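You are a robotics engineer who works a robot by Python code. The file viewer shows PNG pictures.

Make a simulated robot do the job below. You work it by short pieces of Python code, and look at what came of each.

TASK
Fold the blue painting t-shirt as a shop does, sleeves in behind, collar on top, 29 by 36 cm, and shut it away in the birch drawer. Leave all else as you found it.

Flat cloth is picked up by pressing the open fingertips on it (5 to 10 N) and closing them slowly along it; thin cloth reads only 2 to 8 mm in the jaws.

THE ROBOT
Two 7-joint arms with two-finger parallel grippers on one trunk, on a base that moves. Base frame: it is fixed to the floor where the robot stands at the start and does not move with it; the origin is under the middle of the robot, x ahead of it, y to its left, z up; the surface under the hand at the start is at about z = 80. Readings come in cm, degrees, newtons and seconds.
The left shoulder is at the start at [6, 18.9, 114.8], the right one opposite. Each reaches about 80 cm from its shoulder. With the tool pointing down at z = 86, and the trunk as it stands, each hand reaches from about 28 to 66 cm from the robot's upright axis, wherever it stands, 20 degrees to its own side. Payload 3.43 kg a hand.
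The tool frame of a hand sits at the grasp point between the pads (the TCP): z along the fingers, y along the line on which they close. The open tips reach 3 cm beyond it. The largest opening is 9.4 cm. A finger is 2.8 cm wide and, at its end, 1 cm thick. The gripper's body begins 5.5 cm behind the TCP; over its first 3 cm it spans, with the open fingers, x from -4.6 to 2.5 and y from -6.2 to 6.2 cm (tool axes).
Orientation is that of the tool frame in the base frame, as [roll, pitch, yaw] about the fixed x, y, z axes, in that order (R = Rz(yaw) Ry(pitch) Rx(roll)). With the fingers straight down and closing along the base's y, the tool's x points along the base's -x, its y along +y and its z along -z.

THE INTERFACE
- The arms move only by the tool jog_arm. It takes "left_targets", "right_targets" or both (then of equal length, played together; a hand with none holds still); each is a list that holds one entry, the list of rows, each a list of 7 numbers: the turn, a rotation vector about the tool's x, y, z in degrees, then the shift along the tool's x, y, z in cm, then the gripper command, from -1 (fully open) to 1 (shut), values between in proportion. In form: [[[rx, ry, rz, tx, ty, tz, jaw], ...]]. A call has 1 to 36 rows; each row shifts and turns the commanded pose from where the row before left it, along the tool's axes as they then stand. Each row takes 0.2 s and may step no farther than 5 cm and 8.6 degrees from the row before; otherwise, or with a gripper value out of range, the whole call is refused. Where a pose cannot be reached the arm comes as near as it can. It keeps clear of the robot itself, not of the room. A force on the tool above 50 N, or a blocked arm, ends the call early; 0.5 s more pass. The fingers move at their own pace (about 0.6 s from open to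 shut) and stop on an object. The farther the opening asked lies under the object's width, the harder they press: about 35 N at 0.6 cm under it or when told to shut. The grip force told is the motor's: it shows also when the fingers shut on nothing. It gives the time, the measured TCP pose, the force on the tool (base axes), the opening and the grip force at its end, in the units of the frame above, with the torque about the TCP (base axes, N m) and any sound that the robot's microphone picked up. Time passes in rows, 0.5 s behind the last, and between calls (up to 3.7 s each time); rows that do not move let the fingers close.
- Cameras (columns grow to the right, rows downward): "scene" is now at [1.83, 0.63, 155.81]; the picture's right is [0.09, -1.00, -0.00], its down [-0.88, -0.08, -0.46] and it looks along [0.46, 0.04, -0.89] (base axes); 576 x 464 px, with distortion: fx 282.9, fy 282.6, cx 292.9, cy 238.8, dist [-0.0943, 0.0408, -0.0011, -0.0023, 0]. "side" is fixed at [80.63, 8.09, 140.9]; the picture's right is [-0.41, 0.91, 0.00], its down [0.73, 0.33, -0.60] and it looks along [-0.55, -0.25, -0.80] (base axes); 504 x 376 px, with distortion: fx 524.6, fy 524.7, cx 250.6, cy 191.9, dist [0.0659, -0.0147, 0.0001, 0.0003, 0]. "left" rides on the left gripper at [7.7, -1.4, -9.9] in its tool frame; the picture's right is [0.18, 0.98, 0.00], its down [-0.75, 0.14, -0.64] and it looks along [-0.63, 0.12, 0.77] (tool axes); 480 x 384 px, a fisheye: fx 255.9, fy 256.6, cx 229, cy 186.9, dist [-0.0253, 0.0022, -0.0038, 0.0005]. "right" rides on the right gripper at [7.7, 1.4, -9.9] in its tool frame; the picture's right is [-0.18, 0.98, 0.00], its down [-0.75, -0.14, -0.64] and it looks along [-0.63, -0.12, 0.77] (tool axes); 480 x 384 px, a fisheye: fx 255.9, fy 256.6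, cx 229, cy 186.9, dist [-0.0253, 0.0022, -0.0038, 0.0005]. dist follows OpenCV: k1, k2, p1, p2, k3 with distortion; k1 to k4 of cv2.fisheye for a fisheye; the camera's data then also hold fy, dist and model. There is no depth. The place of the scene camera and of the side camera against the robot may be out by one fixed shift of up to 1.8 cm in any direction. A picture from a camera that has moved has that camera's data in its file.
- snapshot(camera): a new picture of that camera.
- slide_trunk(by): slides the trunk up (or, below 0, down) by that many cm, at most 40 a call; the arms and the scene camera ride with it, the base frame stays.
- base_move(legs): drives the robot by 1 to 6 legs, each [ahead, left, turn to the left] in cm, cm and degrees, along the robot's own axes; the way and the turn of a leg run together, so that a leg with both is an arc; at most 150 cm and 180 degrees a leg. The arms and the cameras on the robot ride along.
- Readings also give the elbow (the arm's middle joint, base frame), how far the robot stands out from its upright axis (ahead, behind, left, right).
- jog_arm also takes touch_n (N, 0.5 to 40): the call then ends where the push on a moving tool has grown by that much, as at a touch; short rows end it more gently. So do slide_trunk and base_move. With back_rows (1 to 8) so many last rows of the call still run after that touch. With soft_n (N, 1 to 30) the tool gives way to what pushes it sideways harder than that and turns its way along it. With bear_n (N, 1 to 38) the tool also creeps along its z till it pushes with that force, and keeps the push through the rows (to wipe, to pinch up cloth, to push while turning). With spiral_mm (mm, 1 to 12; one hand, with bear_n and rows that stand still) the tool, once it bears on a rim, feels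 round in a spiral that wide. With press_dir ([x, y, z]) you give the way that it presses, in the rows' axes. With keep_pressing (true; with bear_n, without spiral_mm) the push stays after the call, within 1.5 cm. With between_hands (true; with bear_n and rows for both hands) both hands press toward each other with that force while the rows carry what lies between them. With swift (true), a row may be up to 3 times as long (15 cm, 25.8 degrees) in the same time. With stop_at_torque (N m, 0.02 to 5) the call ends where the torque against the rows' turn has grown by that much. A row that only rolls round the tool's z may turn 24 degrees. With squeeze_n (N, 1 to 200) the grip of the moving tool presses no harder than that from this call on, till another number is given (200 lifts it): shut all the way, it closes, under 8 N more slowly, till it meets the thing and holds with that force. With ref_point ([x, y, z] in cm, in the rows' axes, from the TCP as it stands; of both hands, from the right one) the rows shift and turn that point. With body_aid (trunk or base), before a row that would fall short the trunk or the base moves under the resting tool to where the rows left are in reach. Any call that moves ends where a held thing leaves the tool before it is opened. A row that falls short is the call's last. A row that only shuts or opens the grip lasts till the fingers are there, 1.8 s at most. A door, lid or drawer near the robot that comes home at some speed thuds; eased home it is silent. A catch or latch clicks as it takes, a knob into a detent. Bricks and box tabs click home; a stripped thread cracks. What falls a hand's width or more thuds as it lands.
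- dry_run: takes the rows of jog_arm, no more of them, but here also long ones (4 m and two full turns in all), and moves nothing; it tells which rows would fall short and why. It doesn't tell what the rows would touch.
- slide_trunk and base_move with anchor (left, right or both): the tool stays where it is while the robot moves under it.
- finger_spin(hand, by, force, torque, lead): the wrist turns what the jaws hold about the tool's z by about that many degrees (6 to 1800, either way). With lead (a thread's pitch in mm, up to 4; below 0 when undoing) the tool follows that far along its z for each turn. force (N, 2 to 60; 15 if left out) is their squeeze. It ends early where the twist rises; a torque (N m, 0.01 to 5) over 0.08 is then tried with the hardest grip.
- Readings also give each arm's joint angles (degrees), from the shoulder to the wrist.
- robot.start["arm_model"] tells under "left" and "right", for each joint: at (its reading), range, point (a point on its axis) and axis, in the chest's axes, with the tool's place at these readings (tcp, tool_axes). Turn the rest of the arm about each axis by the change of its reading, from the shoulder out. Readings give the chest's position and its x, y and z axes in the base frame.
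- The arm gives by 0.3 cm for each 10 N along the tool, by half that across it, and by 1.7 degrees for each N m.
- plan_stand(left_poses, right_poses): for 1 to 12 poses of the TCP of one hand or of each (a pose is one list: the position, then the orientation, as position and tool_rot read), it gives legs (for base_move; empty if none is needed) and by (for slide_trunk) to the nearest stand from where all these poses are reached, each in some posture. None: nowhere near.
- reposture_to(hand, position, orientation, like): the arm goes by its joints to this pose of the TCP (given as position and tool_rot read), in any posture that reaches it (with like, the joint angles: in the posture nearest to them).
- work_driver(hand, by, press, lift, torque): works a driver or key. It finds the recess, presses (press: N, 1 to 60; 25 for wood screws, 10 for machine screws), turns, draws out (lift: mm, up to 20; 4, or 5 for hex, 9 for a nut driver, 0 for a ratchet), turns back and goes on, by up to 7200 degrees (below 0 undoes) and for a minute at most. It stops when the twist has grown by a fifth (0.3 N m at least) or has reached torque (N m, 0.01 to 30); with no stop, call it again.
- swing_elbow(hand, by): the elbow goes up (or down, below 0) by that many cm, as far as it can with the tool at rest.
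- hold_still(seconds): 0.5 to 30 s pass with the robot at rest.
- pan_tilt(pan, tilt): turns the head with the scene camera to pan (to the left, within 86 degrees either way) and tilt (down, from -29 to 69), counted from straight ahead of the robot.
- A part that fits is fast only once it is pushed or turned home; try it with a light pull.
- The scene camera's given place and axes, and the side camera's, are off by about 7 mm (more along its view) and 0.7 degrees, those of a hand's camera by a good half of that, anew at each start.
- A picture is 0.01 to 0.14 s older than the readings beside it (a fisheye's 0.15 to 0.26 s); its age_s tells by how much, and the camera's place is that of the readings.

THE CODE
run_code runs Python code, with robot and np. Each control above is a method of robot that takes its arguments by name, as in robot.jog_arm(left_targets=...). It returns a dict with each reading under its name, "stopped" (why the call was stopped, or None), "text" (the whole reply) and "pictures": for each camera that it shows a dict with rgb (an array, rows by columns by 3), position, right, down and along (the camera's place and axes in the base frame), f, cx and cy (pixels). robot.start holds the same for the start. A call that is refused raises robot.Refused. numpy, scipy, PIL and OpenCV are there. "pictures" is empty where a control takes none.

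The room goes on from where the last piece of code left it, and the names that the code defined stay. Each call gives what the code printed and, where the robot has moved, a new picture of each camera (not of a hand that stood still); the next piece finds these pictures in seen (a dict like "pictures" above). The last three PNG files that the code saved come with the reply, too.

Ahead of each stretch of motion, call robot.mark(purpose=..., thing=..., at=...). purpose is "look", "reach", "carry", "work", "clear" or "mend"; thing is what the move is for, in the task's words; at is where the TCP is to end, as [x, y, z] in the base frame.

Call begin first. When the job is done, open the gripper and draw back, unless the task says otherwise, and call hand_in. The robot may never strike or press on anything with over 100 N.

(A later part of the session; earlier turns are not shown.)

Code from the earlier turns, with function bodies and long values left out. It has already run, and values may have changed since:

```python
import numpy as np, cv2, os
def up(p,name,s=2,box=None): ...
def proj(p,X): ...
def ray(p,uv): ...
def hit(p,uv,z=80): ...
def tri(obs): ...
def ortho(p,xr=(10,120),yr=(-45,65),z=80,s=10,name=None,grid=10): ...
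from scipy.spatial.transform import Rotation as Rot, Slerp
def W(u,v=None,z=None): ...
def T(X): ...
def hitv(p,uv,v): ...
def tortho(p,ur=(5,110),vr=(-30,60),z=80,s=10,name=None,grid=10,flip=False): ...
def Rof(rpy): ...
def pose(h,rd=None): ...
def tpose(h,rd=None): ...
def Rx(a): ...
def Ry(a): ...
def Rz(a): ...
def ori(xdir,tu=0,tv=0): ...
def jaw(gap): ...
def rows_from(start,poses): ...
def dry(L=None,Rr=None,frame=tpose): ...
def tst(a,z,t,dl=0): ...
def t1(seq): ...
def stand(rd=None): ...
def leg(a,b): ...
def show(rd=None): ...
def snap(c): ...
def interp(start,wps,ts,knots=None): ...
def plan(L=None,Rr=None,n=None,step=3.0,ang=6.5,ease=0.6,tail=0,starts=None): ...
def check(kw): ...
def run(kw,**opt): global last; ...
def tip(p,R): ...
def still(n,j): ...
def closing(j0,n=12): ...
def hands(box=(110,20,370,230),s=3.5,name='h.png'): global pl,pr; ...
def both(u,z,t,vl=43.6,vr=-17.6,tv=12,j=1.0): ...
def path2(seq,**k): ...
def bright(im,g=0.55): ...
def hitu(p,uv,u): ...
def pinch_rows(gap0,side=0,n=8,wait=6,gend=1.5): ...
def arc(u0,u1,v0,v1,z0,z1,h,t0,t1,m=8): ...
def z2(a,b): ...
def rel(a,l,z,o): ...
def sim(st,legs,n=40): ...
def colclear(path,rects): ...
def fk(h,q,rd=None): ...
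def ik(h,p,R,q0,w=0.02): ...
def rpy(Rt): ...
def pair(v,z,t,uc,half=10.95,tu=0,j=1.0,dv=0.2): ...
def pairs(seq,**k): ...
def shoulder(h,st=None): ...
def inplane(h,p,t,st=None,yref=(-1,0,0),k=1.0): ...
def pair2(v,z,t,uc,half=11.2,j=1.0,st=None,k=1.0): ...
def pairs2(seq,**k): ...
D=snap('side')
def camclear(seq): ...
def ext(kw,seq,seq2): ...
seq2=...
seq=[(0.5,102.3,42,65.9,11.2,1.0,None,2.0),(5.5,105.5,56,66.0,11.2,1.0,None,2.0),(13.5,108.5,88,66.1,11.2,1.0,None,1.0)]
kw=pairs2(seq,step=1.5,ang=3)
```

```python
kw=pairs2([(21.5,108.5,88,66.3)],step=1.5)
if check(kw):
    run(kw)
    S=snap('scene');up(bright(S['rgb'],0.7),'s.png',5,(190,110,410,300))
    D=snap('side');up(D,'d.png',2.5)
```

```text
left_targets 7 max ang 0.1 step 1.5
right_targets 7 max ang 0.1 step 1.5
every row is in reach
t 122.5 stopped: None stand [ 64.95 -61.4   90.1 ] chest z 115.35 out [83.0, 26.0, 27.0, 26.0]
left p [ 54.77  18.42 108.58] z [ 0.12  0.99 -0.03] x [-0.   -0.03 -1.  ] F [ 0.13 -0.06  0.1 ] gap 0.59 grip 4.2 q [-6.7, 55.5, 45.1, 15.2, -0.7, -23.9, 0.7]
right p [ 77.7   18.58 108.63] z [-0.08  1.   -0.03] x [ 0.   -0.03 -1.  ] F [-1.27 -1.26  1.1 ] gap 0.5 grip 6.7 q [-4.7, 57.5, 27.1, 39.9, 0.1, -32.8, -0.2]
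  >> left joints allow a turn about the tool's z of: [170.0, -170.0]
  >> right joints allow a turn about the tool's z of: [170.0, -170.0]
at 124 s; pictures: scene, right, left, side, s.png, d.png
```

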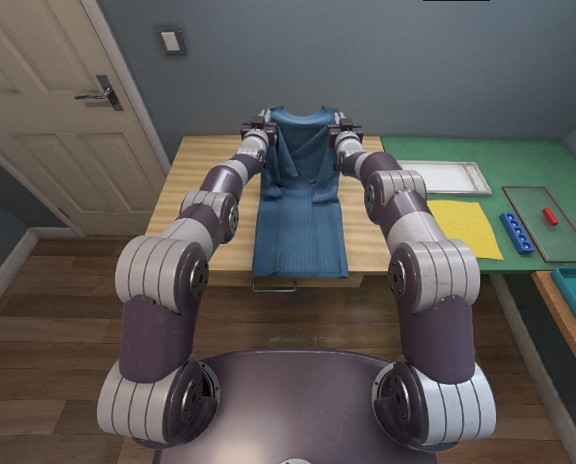

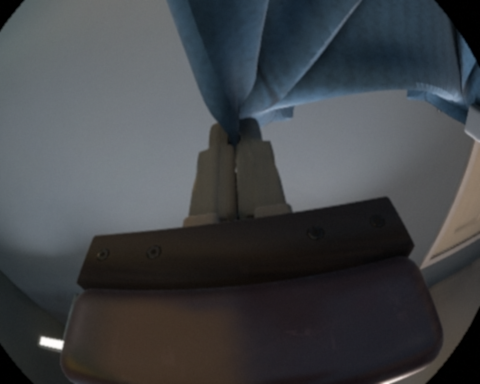

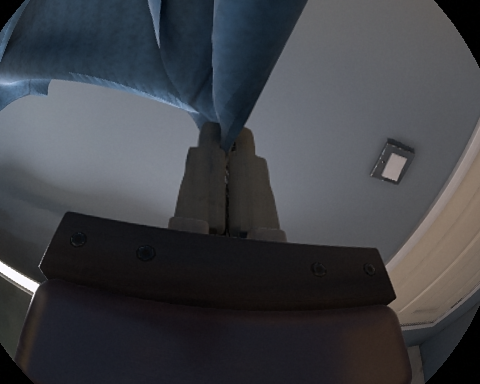

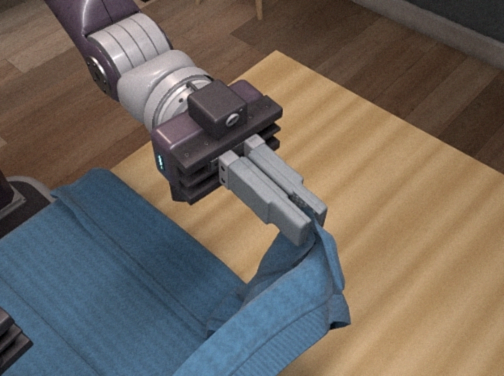

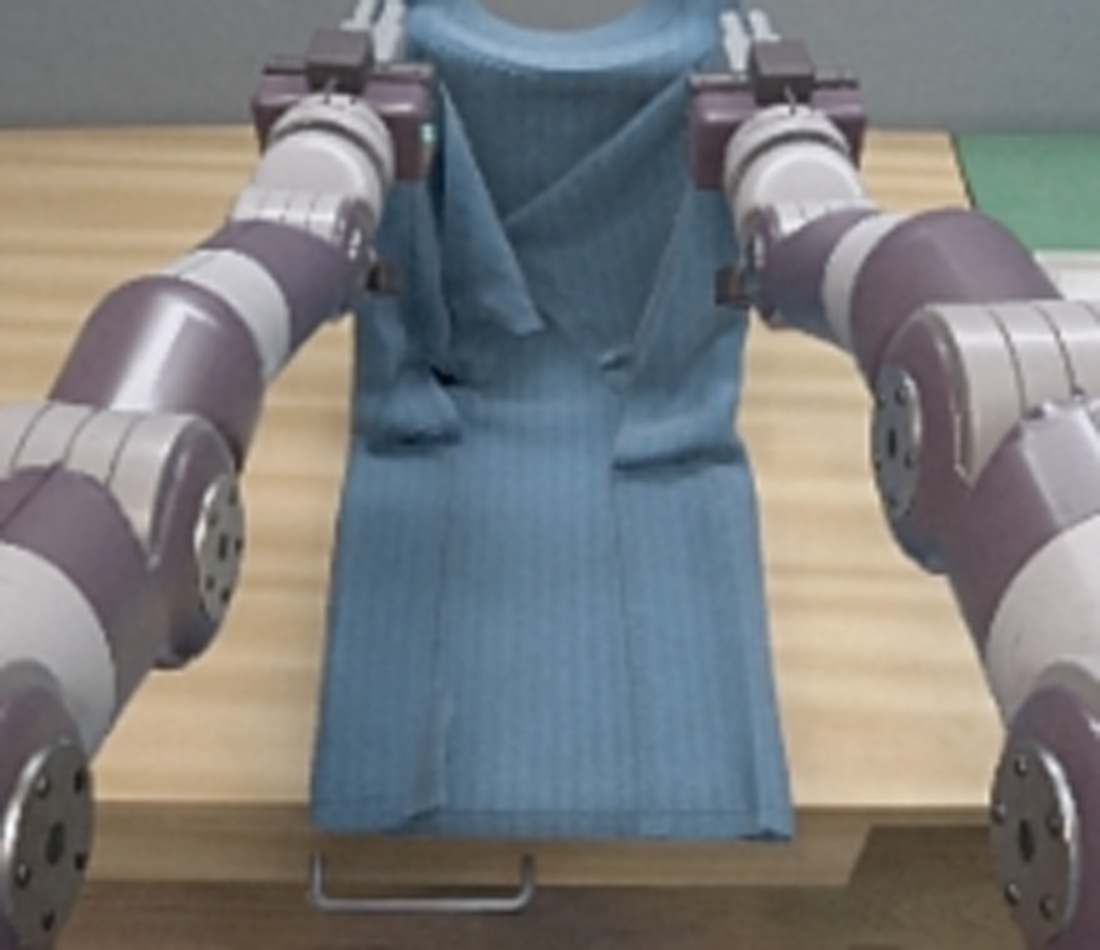

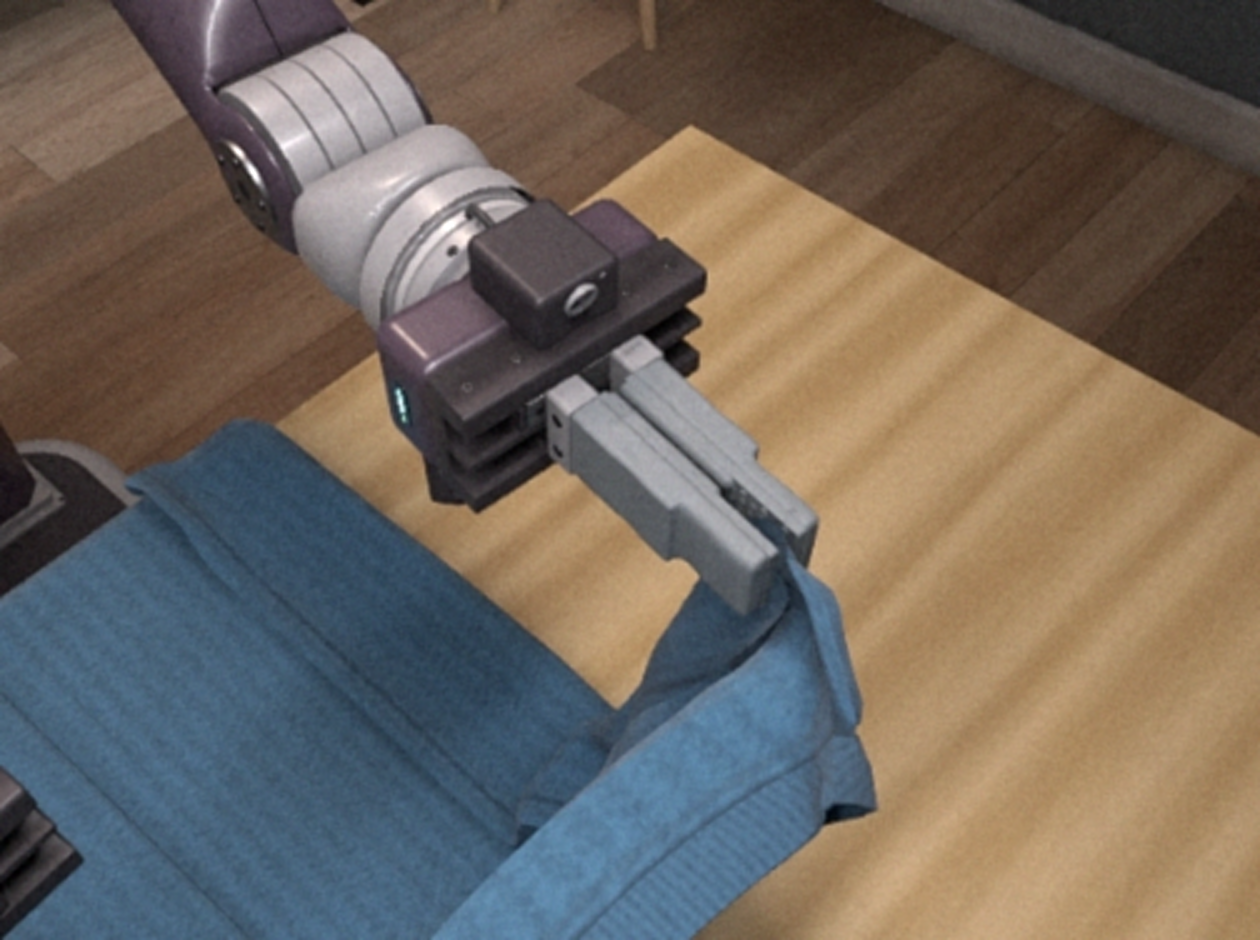

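```python
pts={'body bend':(540,402),'L kink':(400,445),'R kink':(680,465),'L edge kink':(350,445),'R edge kink':(745,450),'hem L':(312,828),'hem R':(793,838),'table edge':(200,803)}
for k,(x,y) in pts.items(): print(k,T(hit(S,[(190+x/5-.4,110+y/5-.4)],80.6))[0])
print(T(hit(D,[(618/2.5,708/2.5),(520/2.5,835/2.5),(275/2.5,420/2.5),(240/2.5,420/2.5)],80.8)))
```

```text
body bend [66.7  17.29 80.6 ]
L kink [56.37 12.87 80.6 ]
R kink [76.86 10.96 80.6 ]
L edge kink [52.68 12.87 80.6 ]
R edge kink [81.76 12.48 80.6 ]
hem L [ 52.55 -18.68  80.6 ]
hem R [ 81.83 -19.35  80.6 ]
table edge [ 45.47 -17.    80.6 ]
[[ 51.39  11.8   80.8 ]
 [ 59.42  12.89  80.8 ]
 [ 51.23 -16.07  80.8 ]
 [ 52.62 -17.58  80.8 ]]
at 124 s; pictures: none, as the robot has not moved
```

```python
robot.mark(purpose="work",thing="blue painting t-shirt, collar half",at=list(map(float,W(54.3,-16,86.5))))
seq=[(19,103.5,85,66.2),(7,99,76,65.9),(-4.5,92,70,65.7),(-9.5,88.6,70,65.6),(-13,86,76,65.6)]
kw=pairs2(seq,step=1.7,ang=3)
if check(kw):
    run(kw);hands((0,0,480,300),2)
    S=snap('scene');tortho(S,(40,95),(-35,30),z=81.3,s=15,name='o1.png',grid=5)
    D=snap('side');up(D,'d.png',2.5)
```

```text
left_targets 29 max ang 1.4 step 2.0
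right_targets 29 max ang 1.4 step 2.0
every row is in reach
t 129.8 stopped: None stand [ 64.95 -61.39  90.1 ] chest z 115.14 out [49.0, 26.0, 27.0, 26.0]
left p [ 53.91 -16.04  86.88] z [ 0.19  0.95 -0.25] x [ 0.   -0.25 -0.97] F [0.1  0.35 0.4 ] gap 0.59 grip 5.0 q [-11.2, 22.4, 96.3, 63.9, 0.0, -78.4, 2.7]
right p [ 77.37 -15.76  86.76] z [-0.16  0.96 -0.24] x [ 0.   -0.24 -0.97] F [-1.33 -0.76  1.1 ] gap 0.5 grip 7.0 q [-9.0, 35.0, 77.4, 79.2, -0.3, -87.7, 2.2]
  >> left joints allow a turn about the tool's z of: [170.0, -160.0]
  >> right joints allow a turn about the tool's z of: [170.0, -170.0]
at 130 s; pictures: scene, right, left, side, h.png, o1.png, d.png
```

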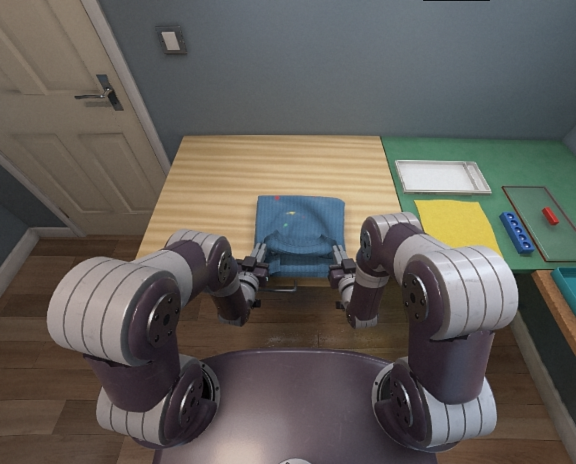

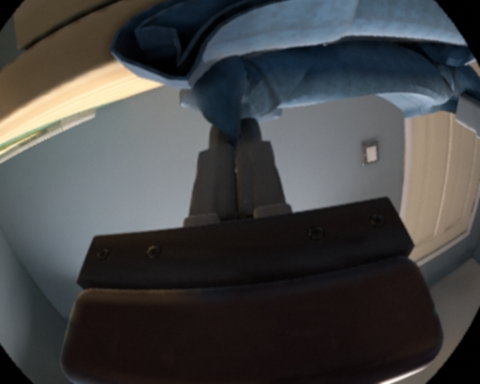

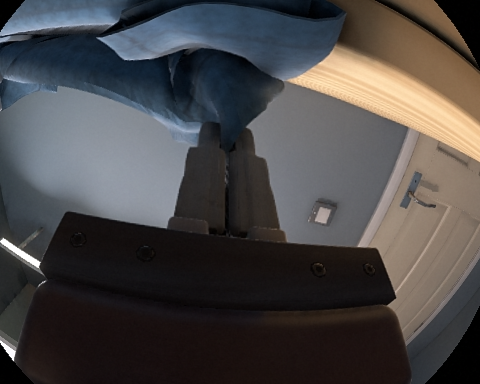

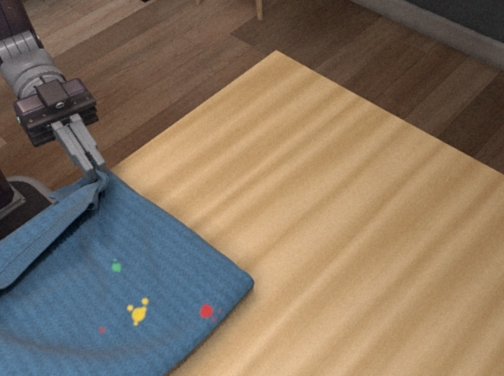

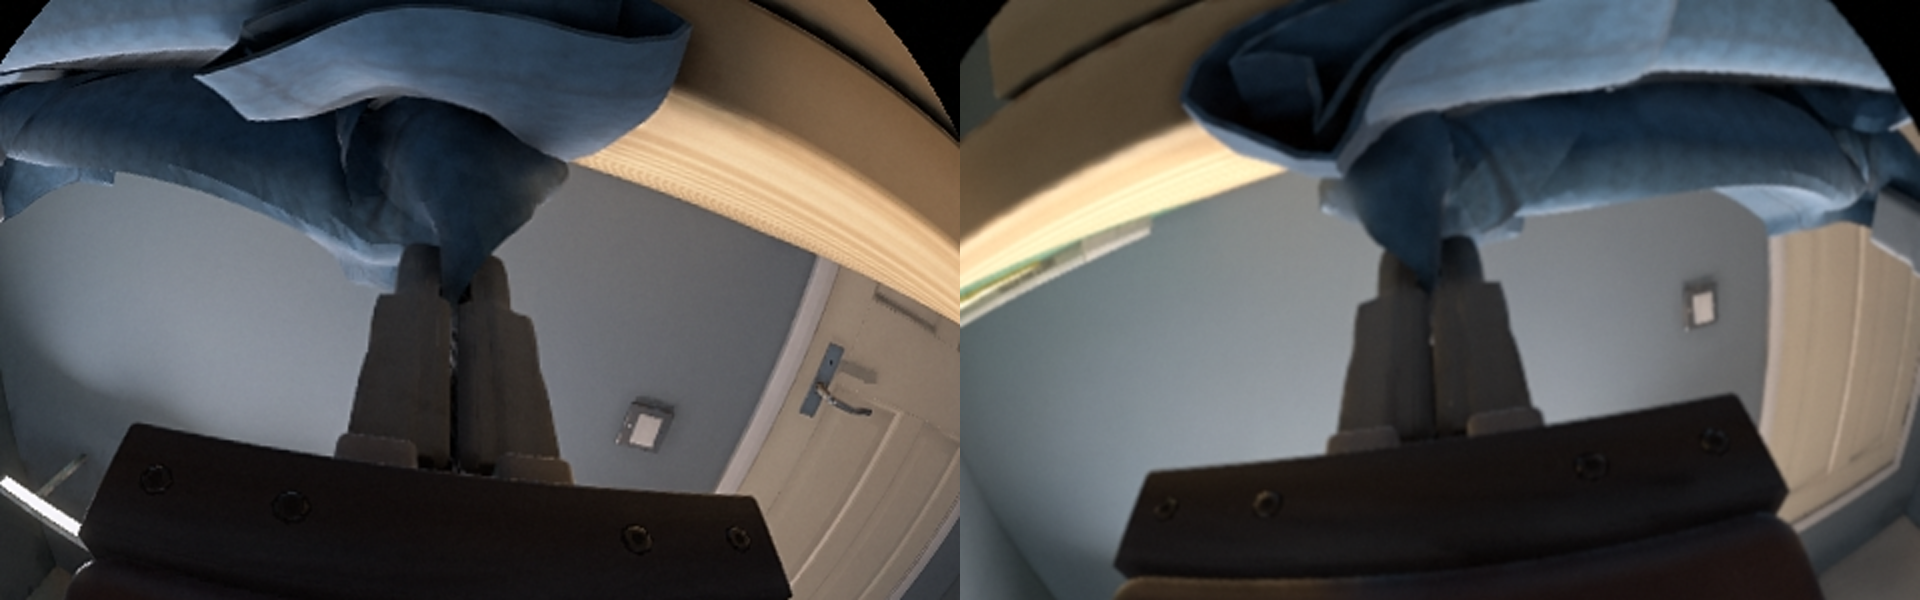

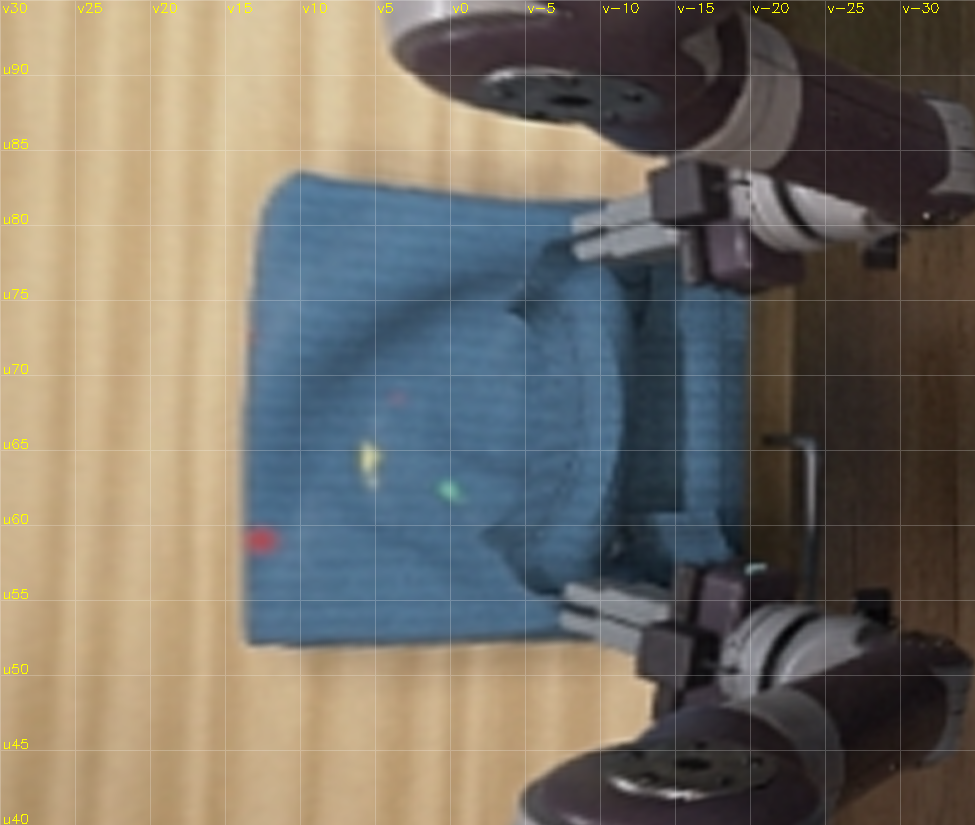

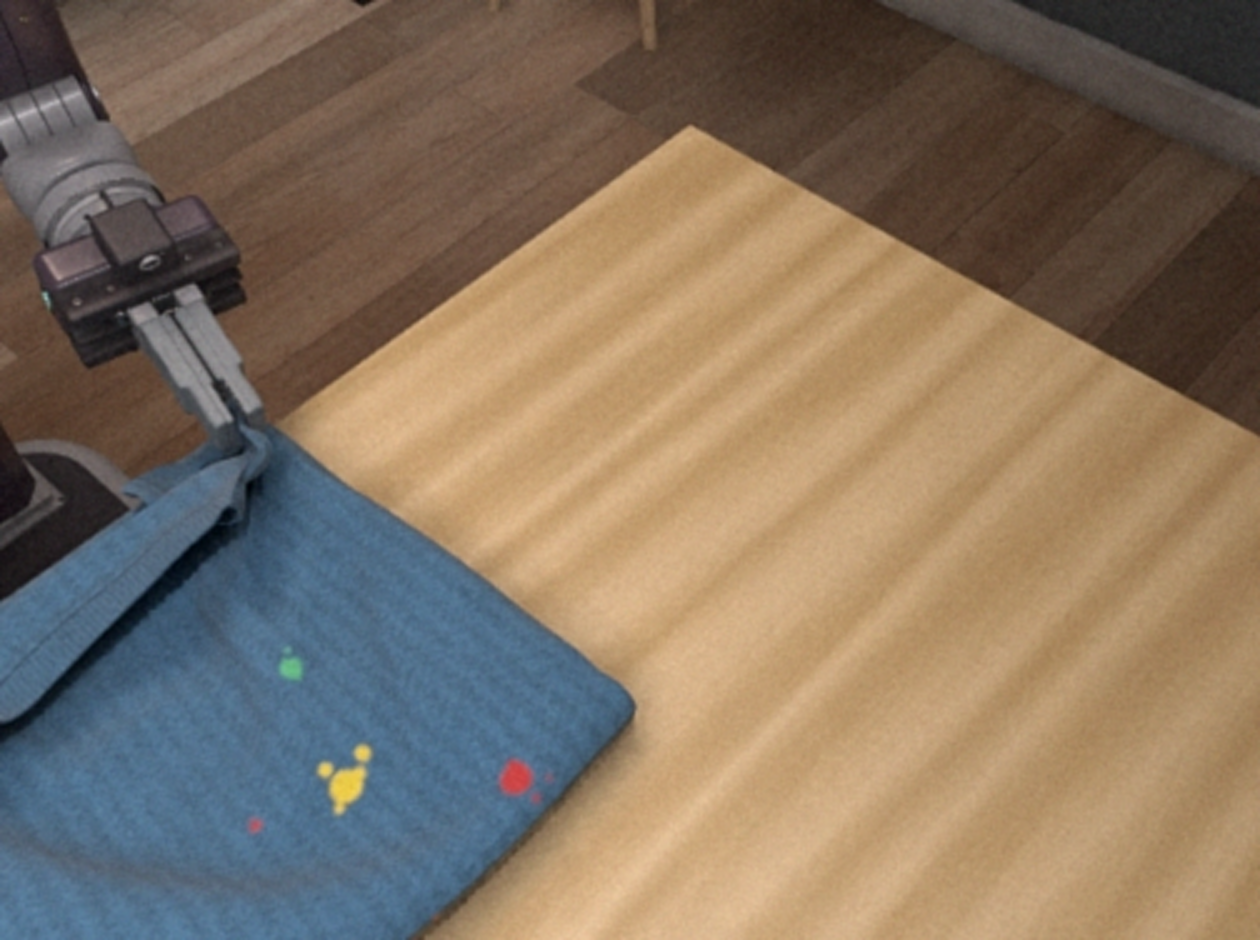

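```python
for tt in (108,102,96,90):
    kw=pairs2([(-16.5,85.2,(76+tt)/2,65.7),(-18.2,84.3,tt,65.7)],step=1.2,ang=3)
    if check(kw):
        run(kw);hands((0,0,480,300),2)
        S=snap('scene');tortho(S,(40,95),(-35,30),z=82,s=15,name='o1.png',grid=5)
        D=snap('side');up(D,'d.png',3,(0,80,330,376));break
```

```text
left_targets 13 max ang 3.4 step 0.7
right_targets 13 max ang 3.4 step 0.7
every row is in reach
t 134.0 stopped: None stand [ 64.95 -61.39  90.1 ] chest z 114.9 out [44.0, 26.0, 27.0, 26.0]
left p [ 53.92 -21.02  83.33] z [0.21 0.93 0.31] x [ 0.    0.32 -0.95] F [0.06 0.44 0.6 ] gap 0.59 grip 5.0 q [-12.3, 69.4, 94.5, 23.1, -0.9, -115.0, -4.0]
right p [ 77.41 -20.95  83.46] z [-0.17  0.94  0.31] x [-0.01  0.31 -0.95] F [-1.33 -0.44  2.5 ] gap 0.5 grip 6.7 q [-10.8, 68.5, 95.6, 23.3, 0.4, -115.1, -2.9]
  >> left joints allow a turn about the tool's z of: [50.0, -170.0]
  >> right joints allow a turn about the tool's z of: [170.0, -160.0]
at 135 s; pictures: scene, right, left, side, h.png, o1.png, d.png
```

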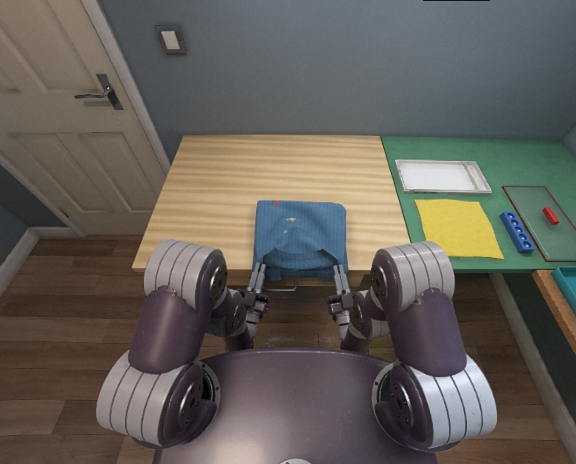

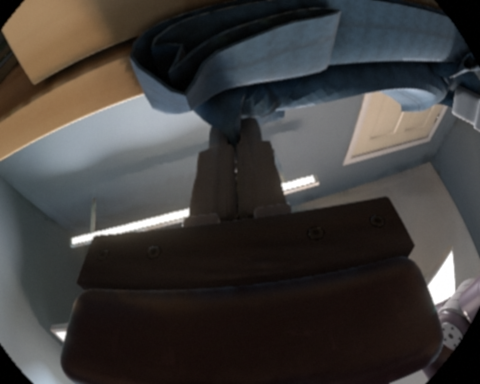

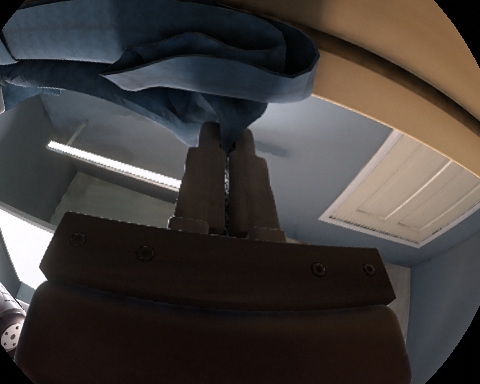

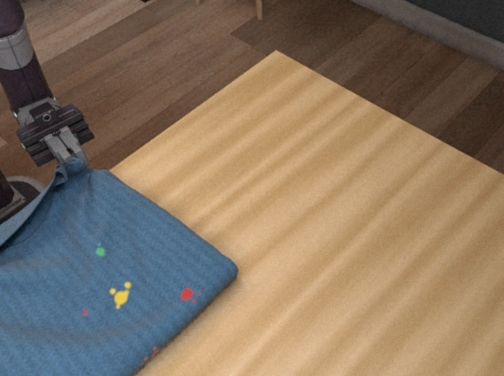

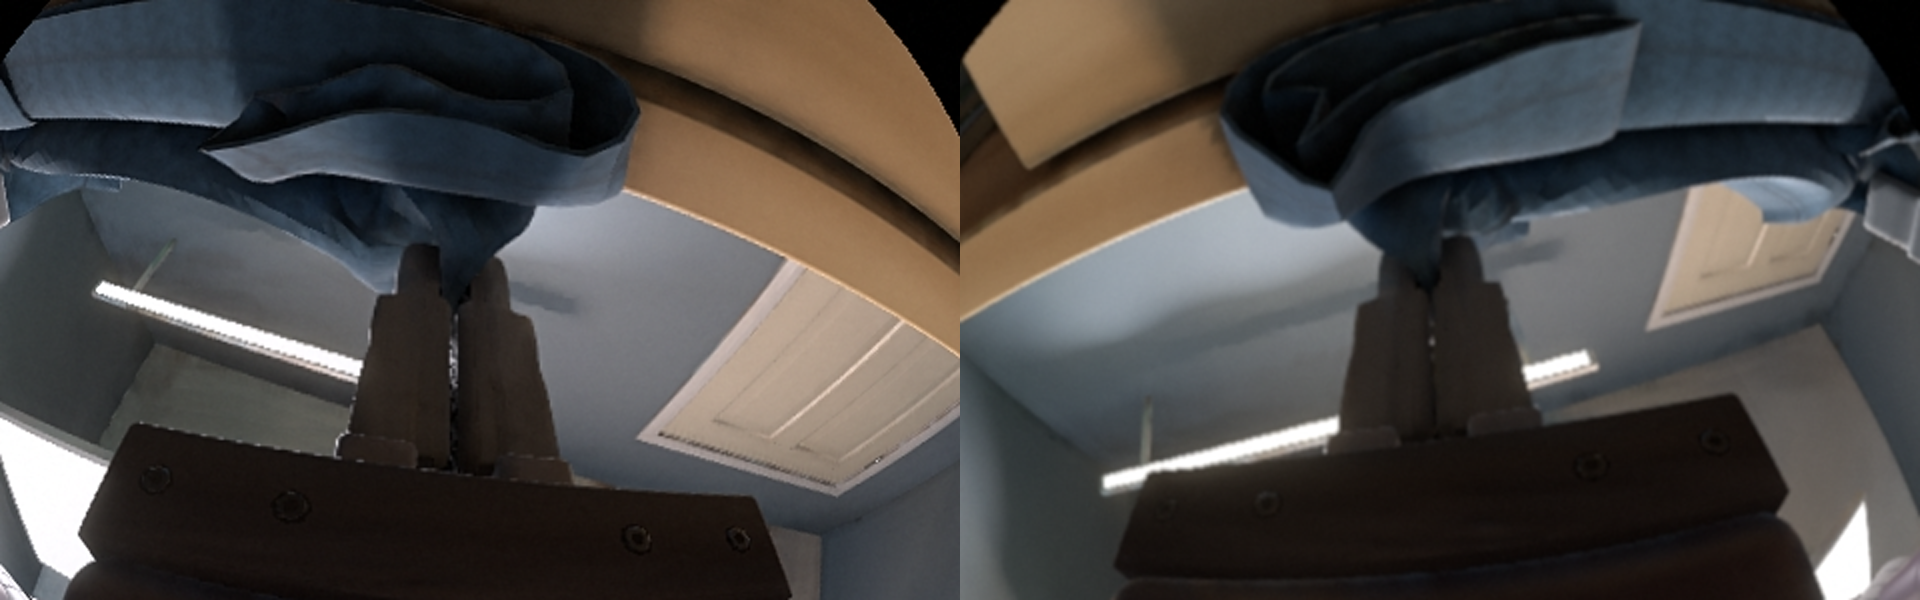

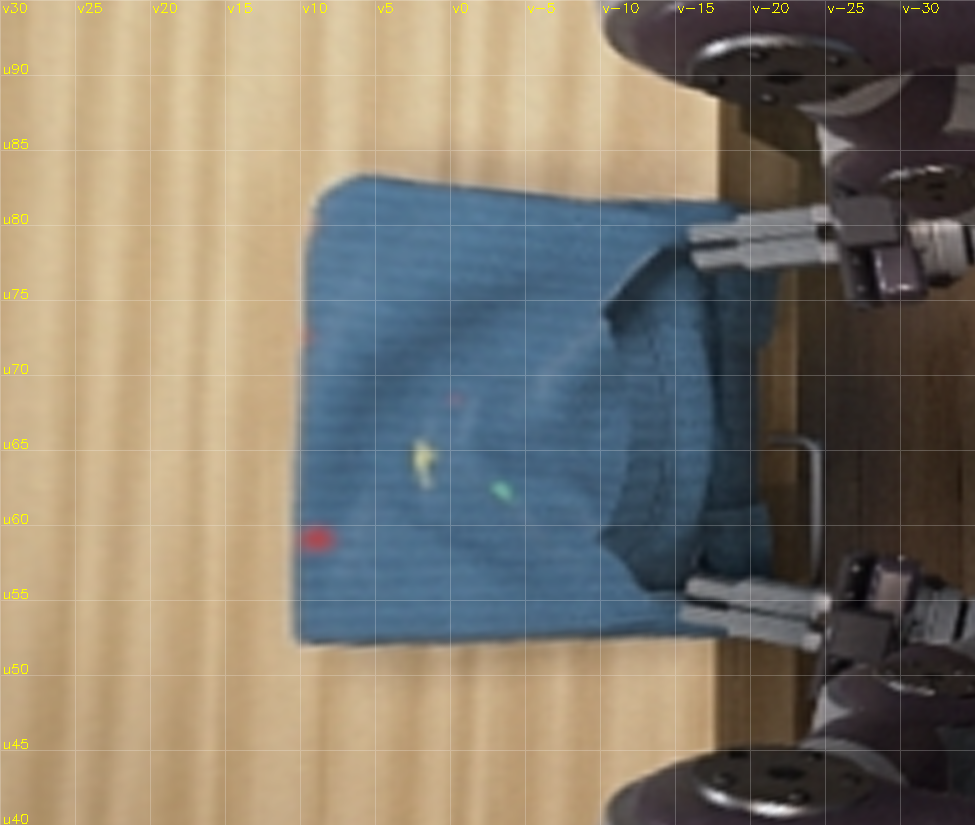

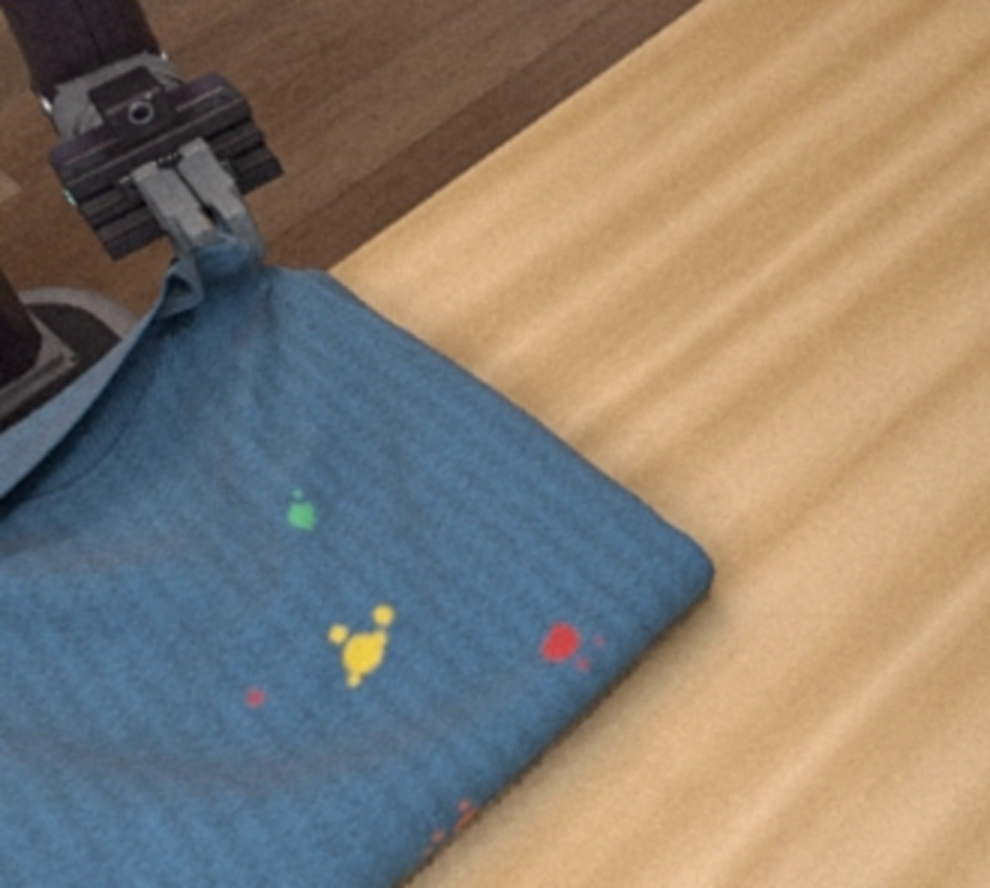

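```python
robot.mark(purpose="clear",thing="blue painting t-shirt",at=list(map(float,W(53,-24,91))))
kw=pairs2([(-18.3,84.6,106,65.7,12.3,jaw(3.2)),(-21,86.5,92,65.7,12.6,jaw(3.6)),(-21,91,72,65.7,12.4,jaw(3.6))],step=1.5,ang=4)
if check(kw):
    run(kw);hands((0,0,480,300),2)
    S=snap('scene');tortho(S,(40,95),(-35,30),z=82,s=15,name='o1.png',grid=5)
    D=snap('side');up(D,'d.png',3,(0,80,330,376))
```

```text
left_targets 12 max ang 4.5 step 1.4
right_targets 12 max ang 4.5 step 1.4
left hand would fall short: row 9, 10, 11, 12 (row 9: the arm would meet the robot's body; short by 0.5 cm and 2.0 degrees; the last pose is in reach with the trunk moved by 5.0 cm; with body_aid the robot looks for a place from which the rows are in reach)
right hand would fall short: row 9, 10, 11, 12 (row 9: the arm would meet the robot's body; short by 0.8 cm and 3.0 degrees; the last pose is in reach with the trunk moved by 5.0 cm; with body_aid the robot looks for a place from which the rows are in reach)
at 135 s; pictures: scene, side
```

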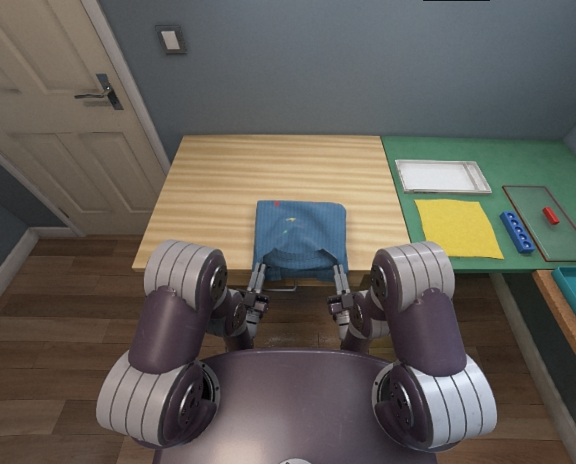

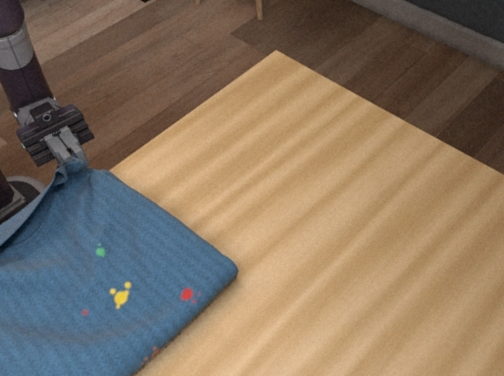

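```python
for seq in ([(-18.3,84.6,106,65.7,12.3,jaw(3.2)),(-19.3,87.5,92,65.7,12.8,jaw(3.6)),(-17,93,68,65.7,12.6,jaw(3.6))],
            [(-18.3,84.6,106,65.7,12.3,jaw(3.2)),(-18,88,90,65.7,12.8,jaw(3.6)),(-14,94,62,65.7,12.6,jaw(3.6))]):
  kw=pairs2(seq,step=1.5,ang=4)
  if check(kw):
    run(kw);hands((0,0,480,300),2)
    S=snap('scene');tortho(S,(40,95),(-35,30),z=82,s=15,name='o1.png',grid=5)
    D=snap('side');up(D,'d.png',3,(0,80,330,376));break
```

```text
left_targets 13 max ang 4.6 step 1.3
right_targets 13 max ang 4.6 step 1.3
every row is in reach
t 137.8 stopped: None stand [ 64.95 -61.39  90.1 ] chest z 114.9 out [46.0, 26.0, 27.0, 26.0]
left p [ 52.54 -19.9   94.08] z [ 0.17  0.91 -0.38] x [-0.   -0.38 -0.92] F [-0.06 -0.44  0.6 ] gap 3.59 grip 0.0 q [-9.8, 11.8, 71.0, 108.8, -0.7, -79.7, 3.8]
right p [ 78.71 -19.61  94.04] z [-0.13  0.92 -0.38] x [ 0.01 -0.38 -0.93] F [-0.66 -1.17  0.6 ] gap 3.59 grip 0.1 q [-8.2, 11.6, 71.3, 108.6, 0.2, -79.6, 2.7]
  >> left joints allow a turn about the tool's z of: [170.0, -160.0]
  >> right joints allow a turn about the tool's z of: [160.0, -170.0]
at 139 s; pictures: scene, right, left, side, h.png, o1.png, d.png
```

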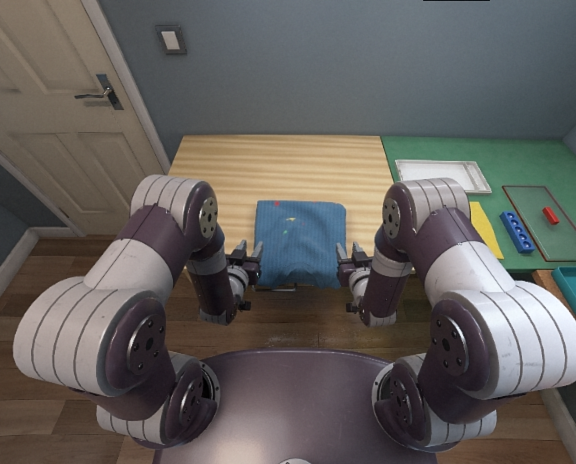

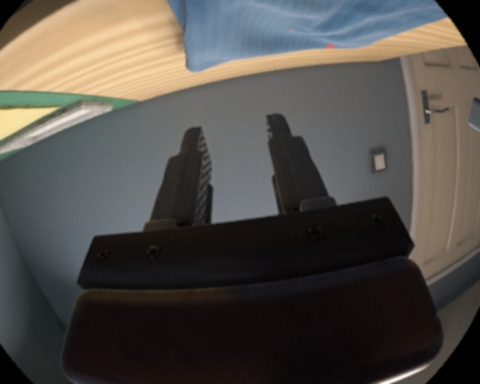

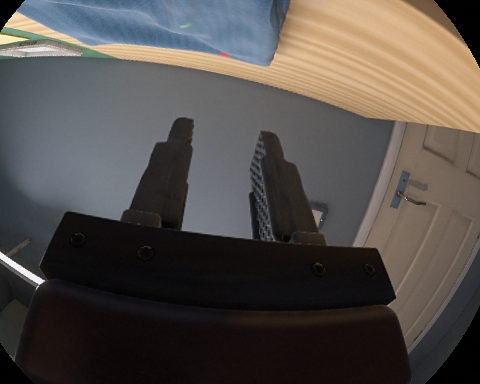

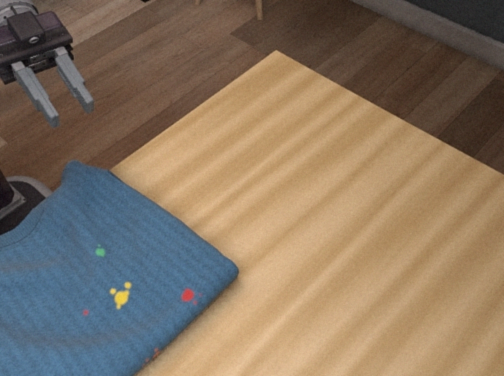

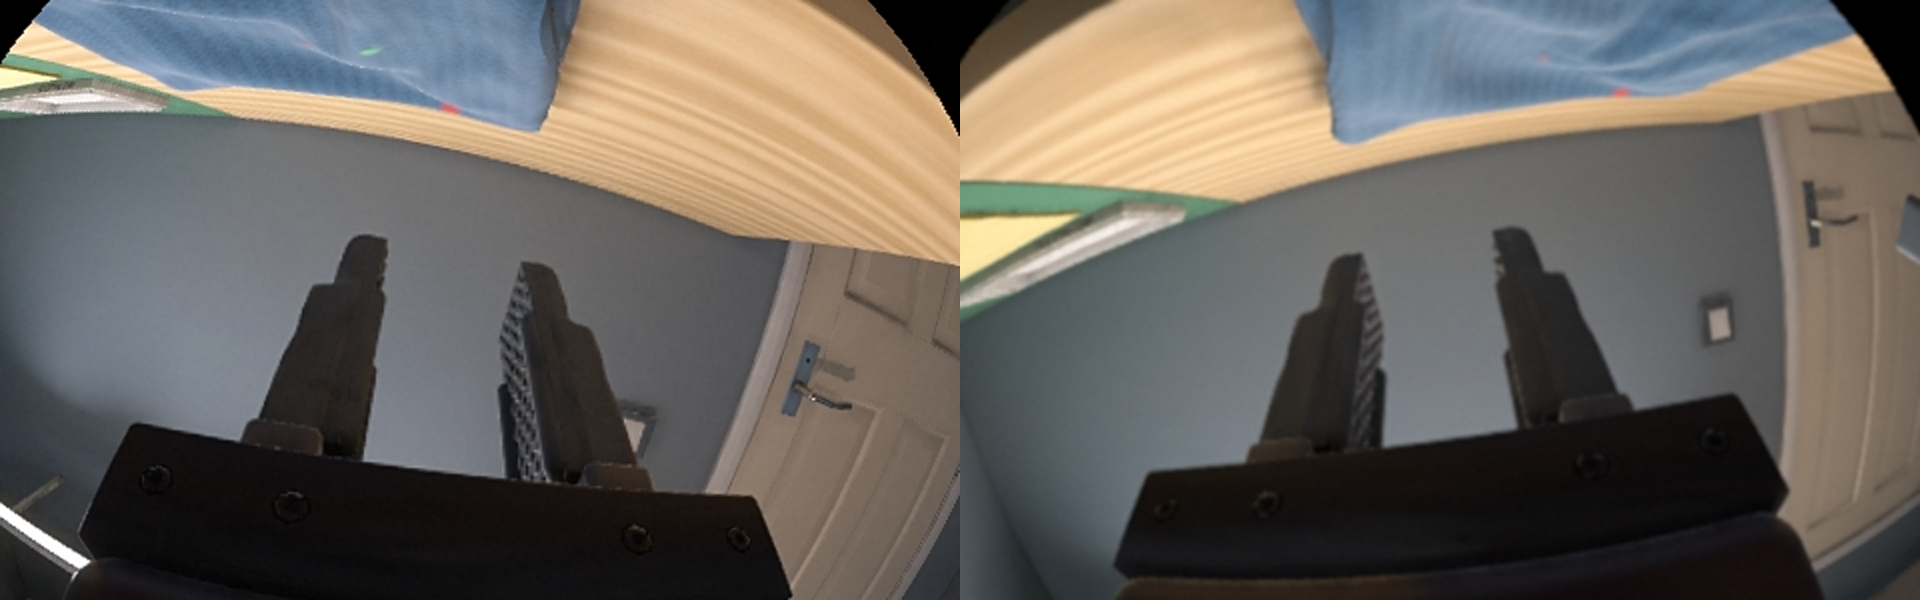

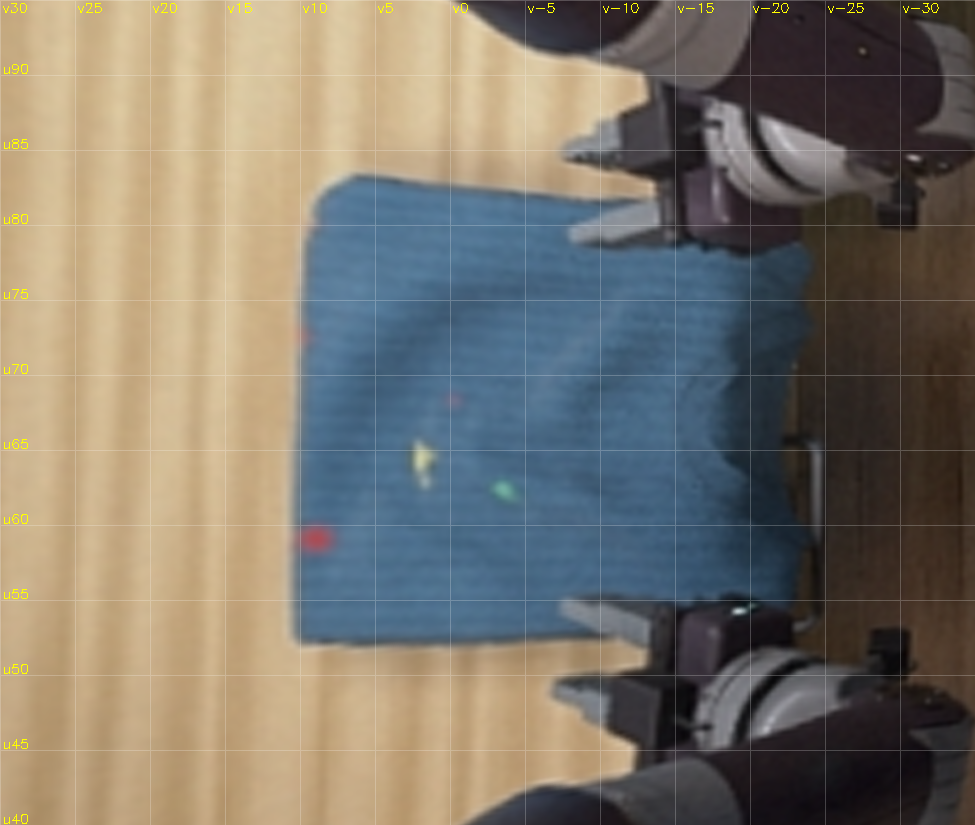

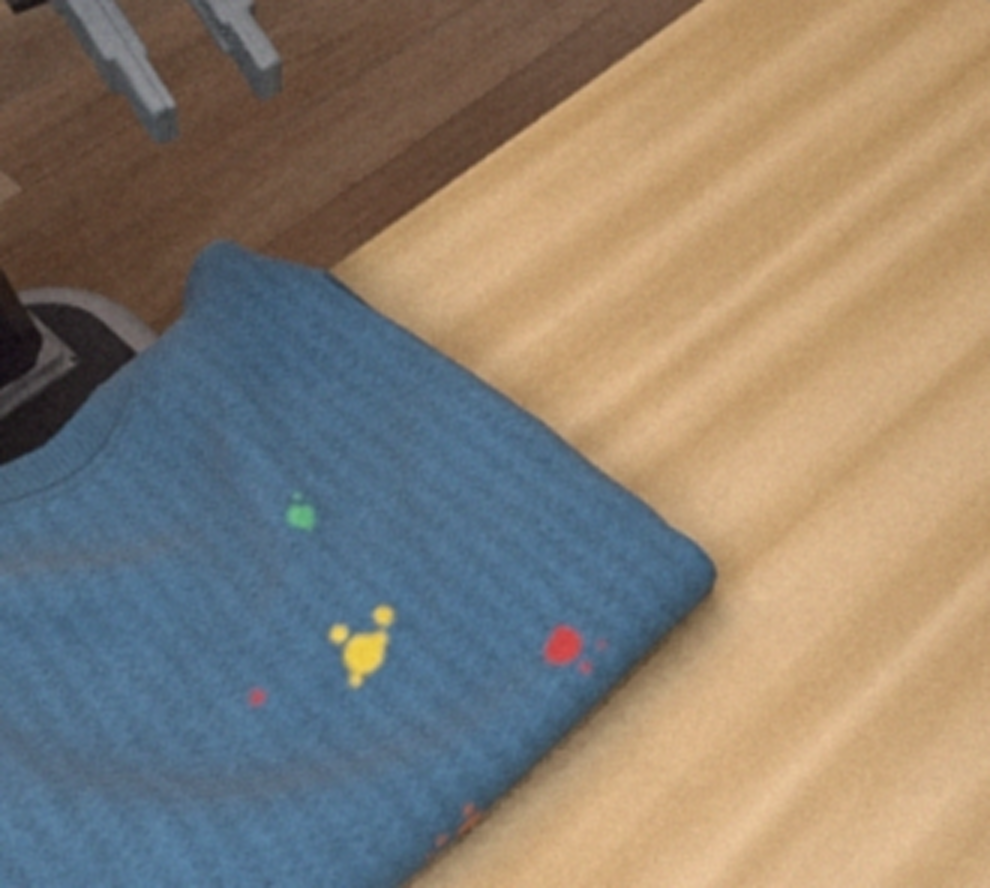

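```python
robot.mark(purpose="reach",thing="birch drawer",at=list(map(float,W(55.5,-21,71.7))))
last=robot.base_move(legs=[leg(stand(),(63.5,-85,90))]);show()
S=snap('scene');up(bright(S['rgb'],0.7),'s.png',7,(220,140,390,270))
def vert(h,t,yaw=0):
    """fingers toward the wall pitched t from straight down, closing in the upright plane, camera on the outer side"""
    z=Rz(yaw)@np.array([0,np.sin(np.radians(t)),-np.cos(np.radians(t))]);x=Rz(yaw)@np.array([-1. if h=='left' else 1.,0,0])
    return np.stack([x,np.cross(z,x),z],1)
gH=jaw(3.6)
oH=vert('left',88)
kw=plan([((55,-36,80),Slerp([0,1],Rot.from_matrix([tpose('left')[1],oH]))(0.65).as_matrix(),gH),((55.5,-29.5,71.9),oH,gH)],step=2.5)
print(robot.dry_run(**{'left_targets':[kw['left_targets'][0]+rows_from((np.array([55.5,-29.5,71.9]),oH),[((55.5,-20,71.7),oH,1),((55.5,-32,71.7),vert('left',80),1),((55.5,-42,71.7),vert('left',62),1),((55.5,-48,71.7),vert('left',50),1),((55.5,-52,71.7),vert('left',45),1)])]})['text'])
if check(kw):
    run(kw);pl=snap('left');up(bright(pl['rgb'],0.7),'l.png',3)
```

```text
t 140.5 stopped: None stand [ 64.09 -85.42  90.1 ] chest z 114.9 out [46.0, 24.0, 27.0, 26.0]
left p [ 51.29 -43.36  93.99] z [ 0.17  0.91 -0.38] x [-0.   -0.38 -0.92] F [0.  0.  0.4] gap 3.59 grip 0.1 q [-9.9, 11.9, 71.0, 108.7, -0.6, -79.6, 3.8]
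right p [ 77.4  -43.18  93.96] z [-0.13  0.92 -0.38] x [ 0.01 -0.38 -0.93] F [-1.04 -0.98  0.8 ] gap 3.59 grip 0.0 q [-8.4, 11.6, 71.3, 108.6, 0.5, -79.5, 2.7]
left hand would fall short: row 18 (row 18: the arm would meet the robot's body; short by 1.3 cm and 0.0 degrees; another posture of the arm reaches the last pose; with body_aid the robot looks for a place from which the rows are in reach)
left_targets 17 max ang 7.5 step 2.1
every row is in reach
t 144.3 stopped: None stand [ 64.09 -85.44  90.1 ] chest z 114.91 out [59.0, 23.0, 27.0, 26.0]
left p [ 55.45 -29.66  71.98] z [ 0.    1.   -0.03] x [-1.  0.  0.] F [-0.35  0.1   0.6 ] gap 3.59 grip 0.0 q [-19.9, 97.0, 40.3, 34.8, 20.0, -81.0, -92.9]
right p [ 77.39 -43.4   94.08] z [-0.13  0.92 -0.38] x [ 0.01 -0.38 -0.93] F [-1.27 -0.63  0.9 ] gap 3.59 grip 0.1 q [-8.4, 11.5, 71.3, 108.7, 0.5, -79.6, 2.7]
  >> left joints allow a turn about the tool's z of: [80.0, -270.0]
at 144 s; pictures: scene, right, left, side, s.png, l.png
```

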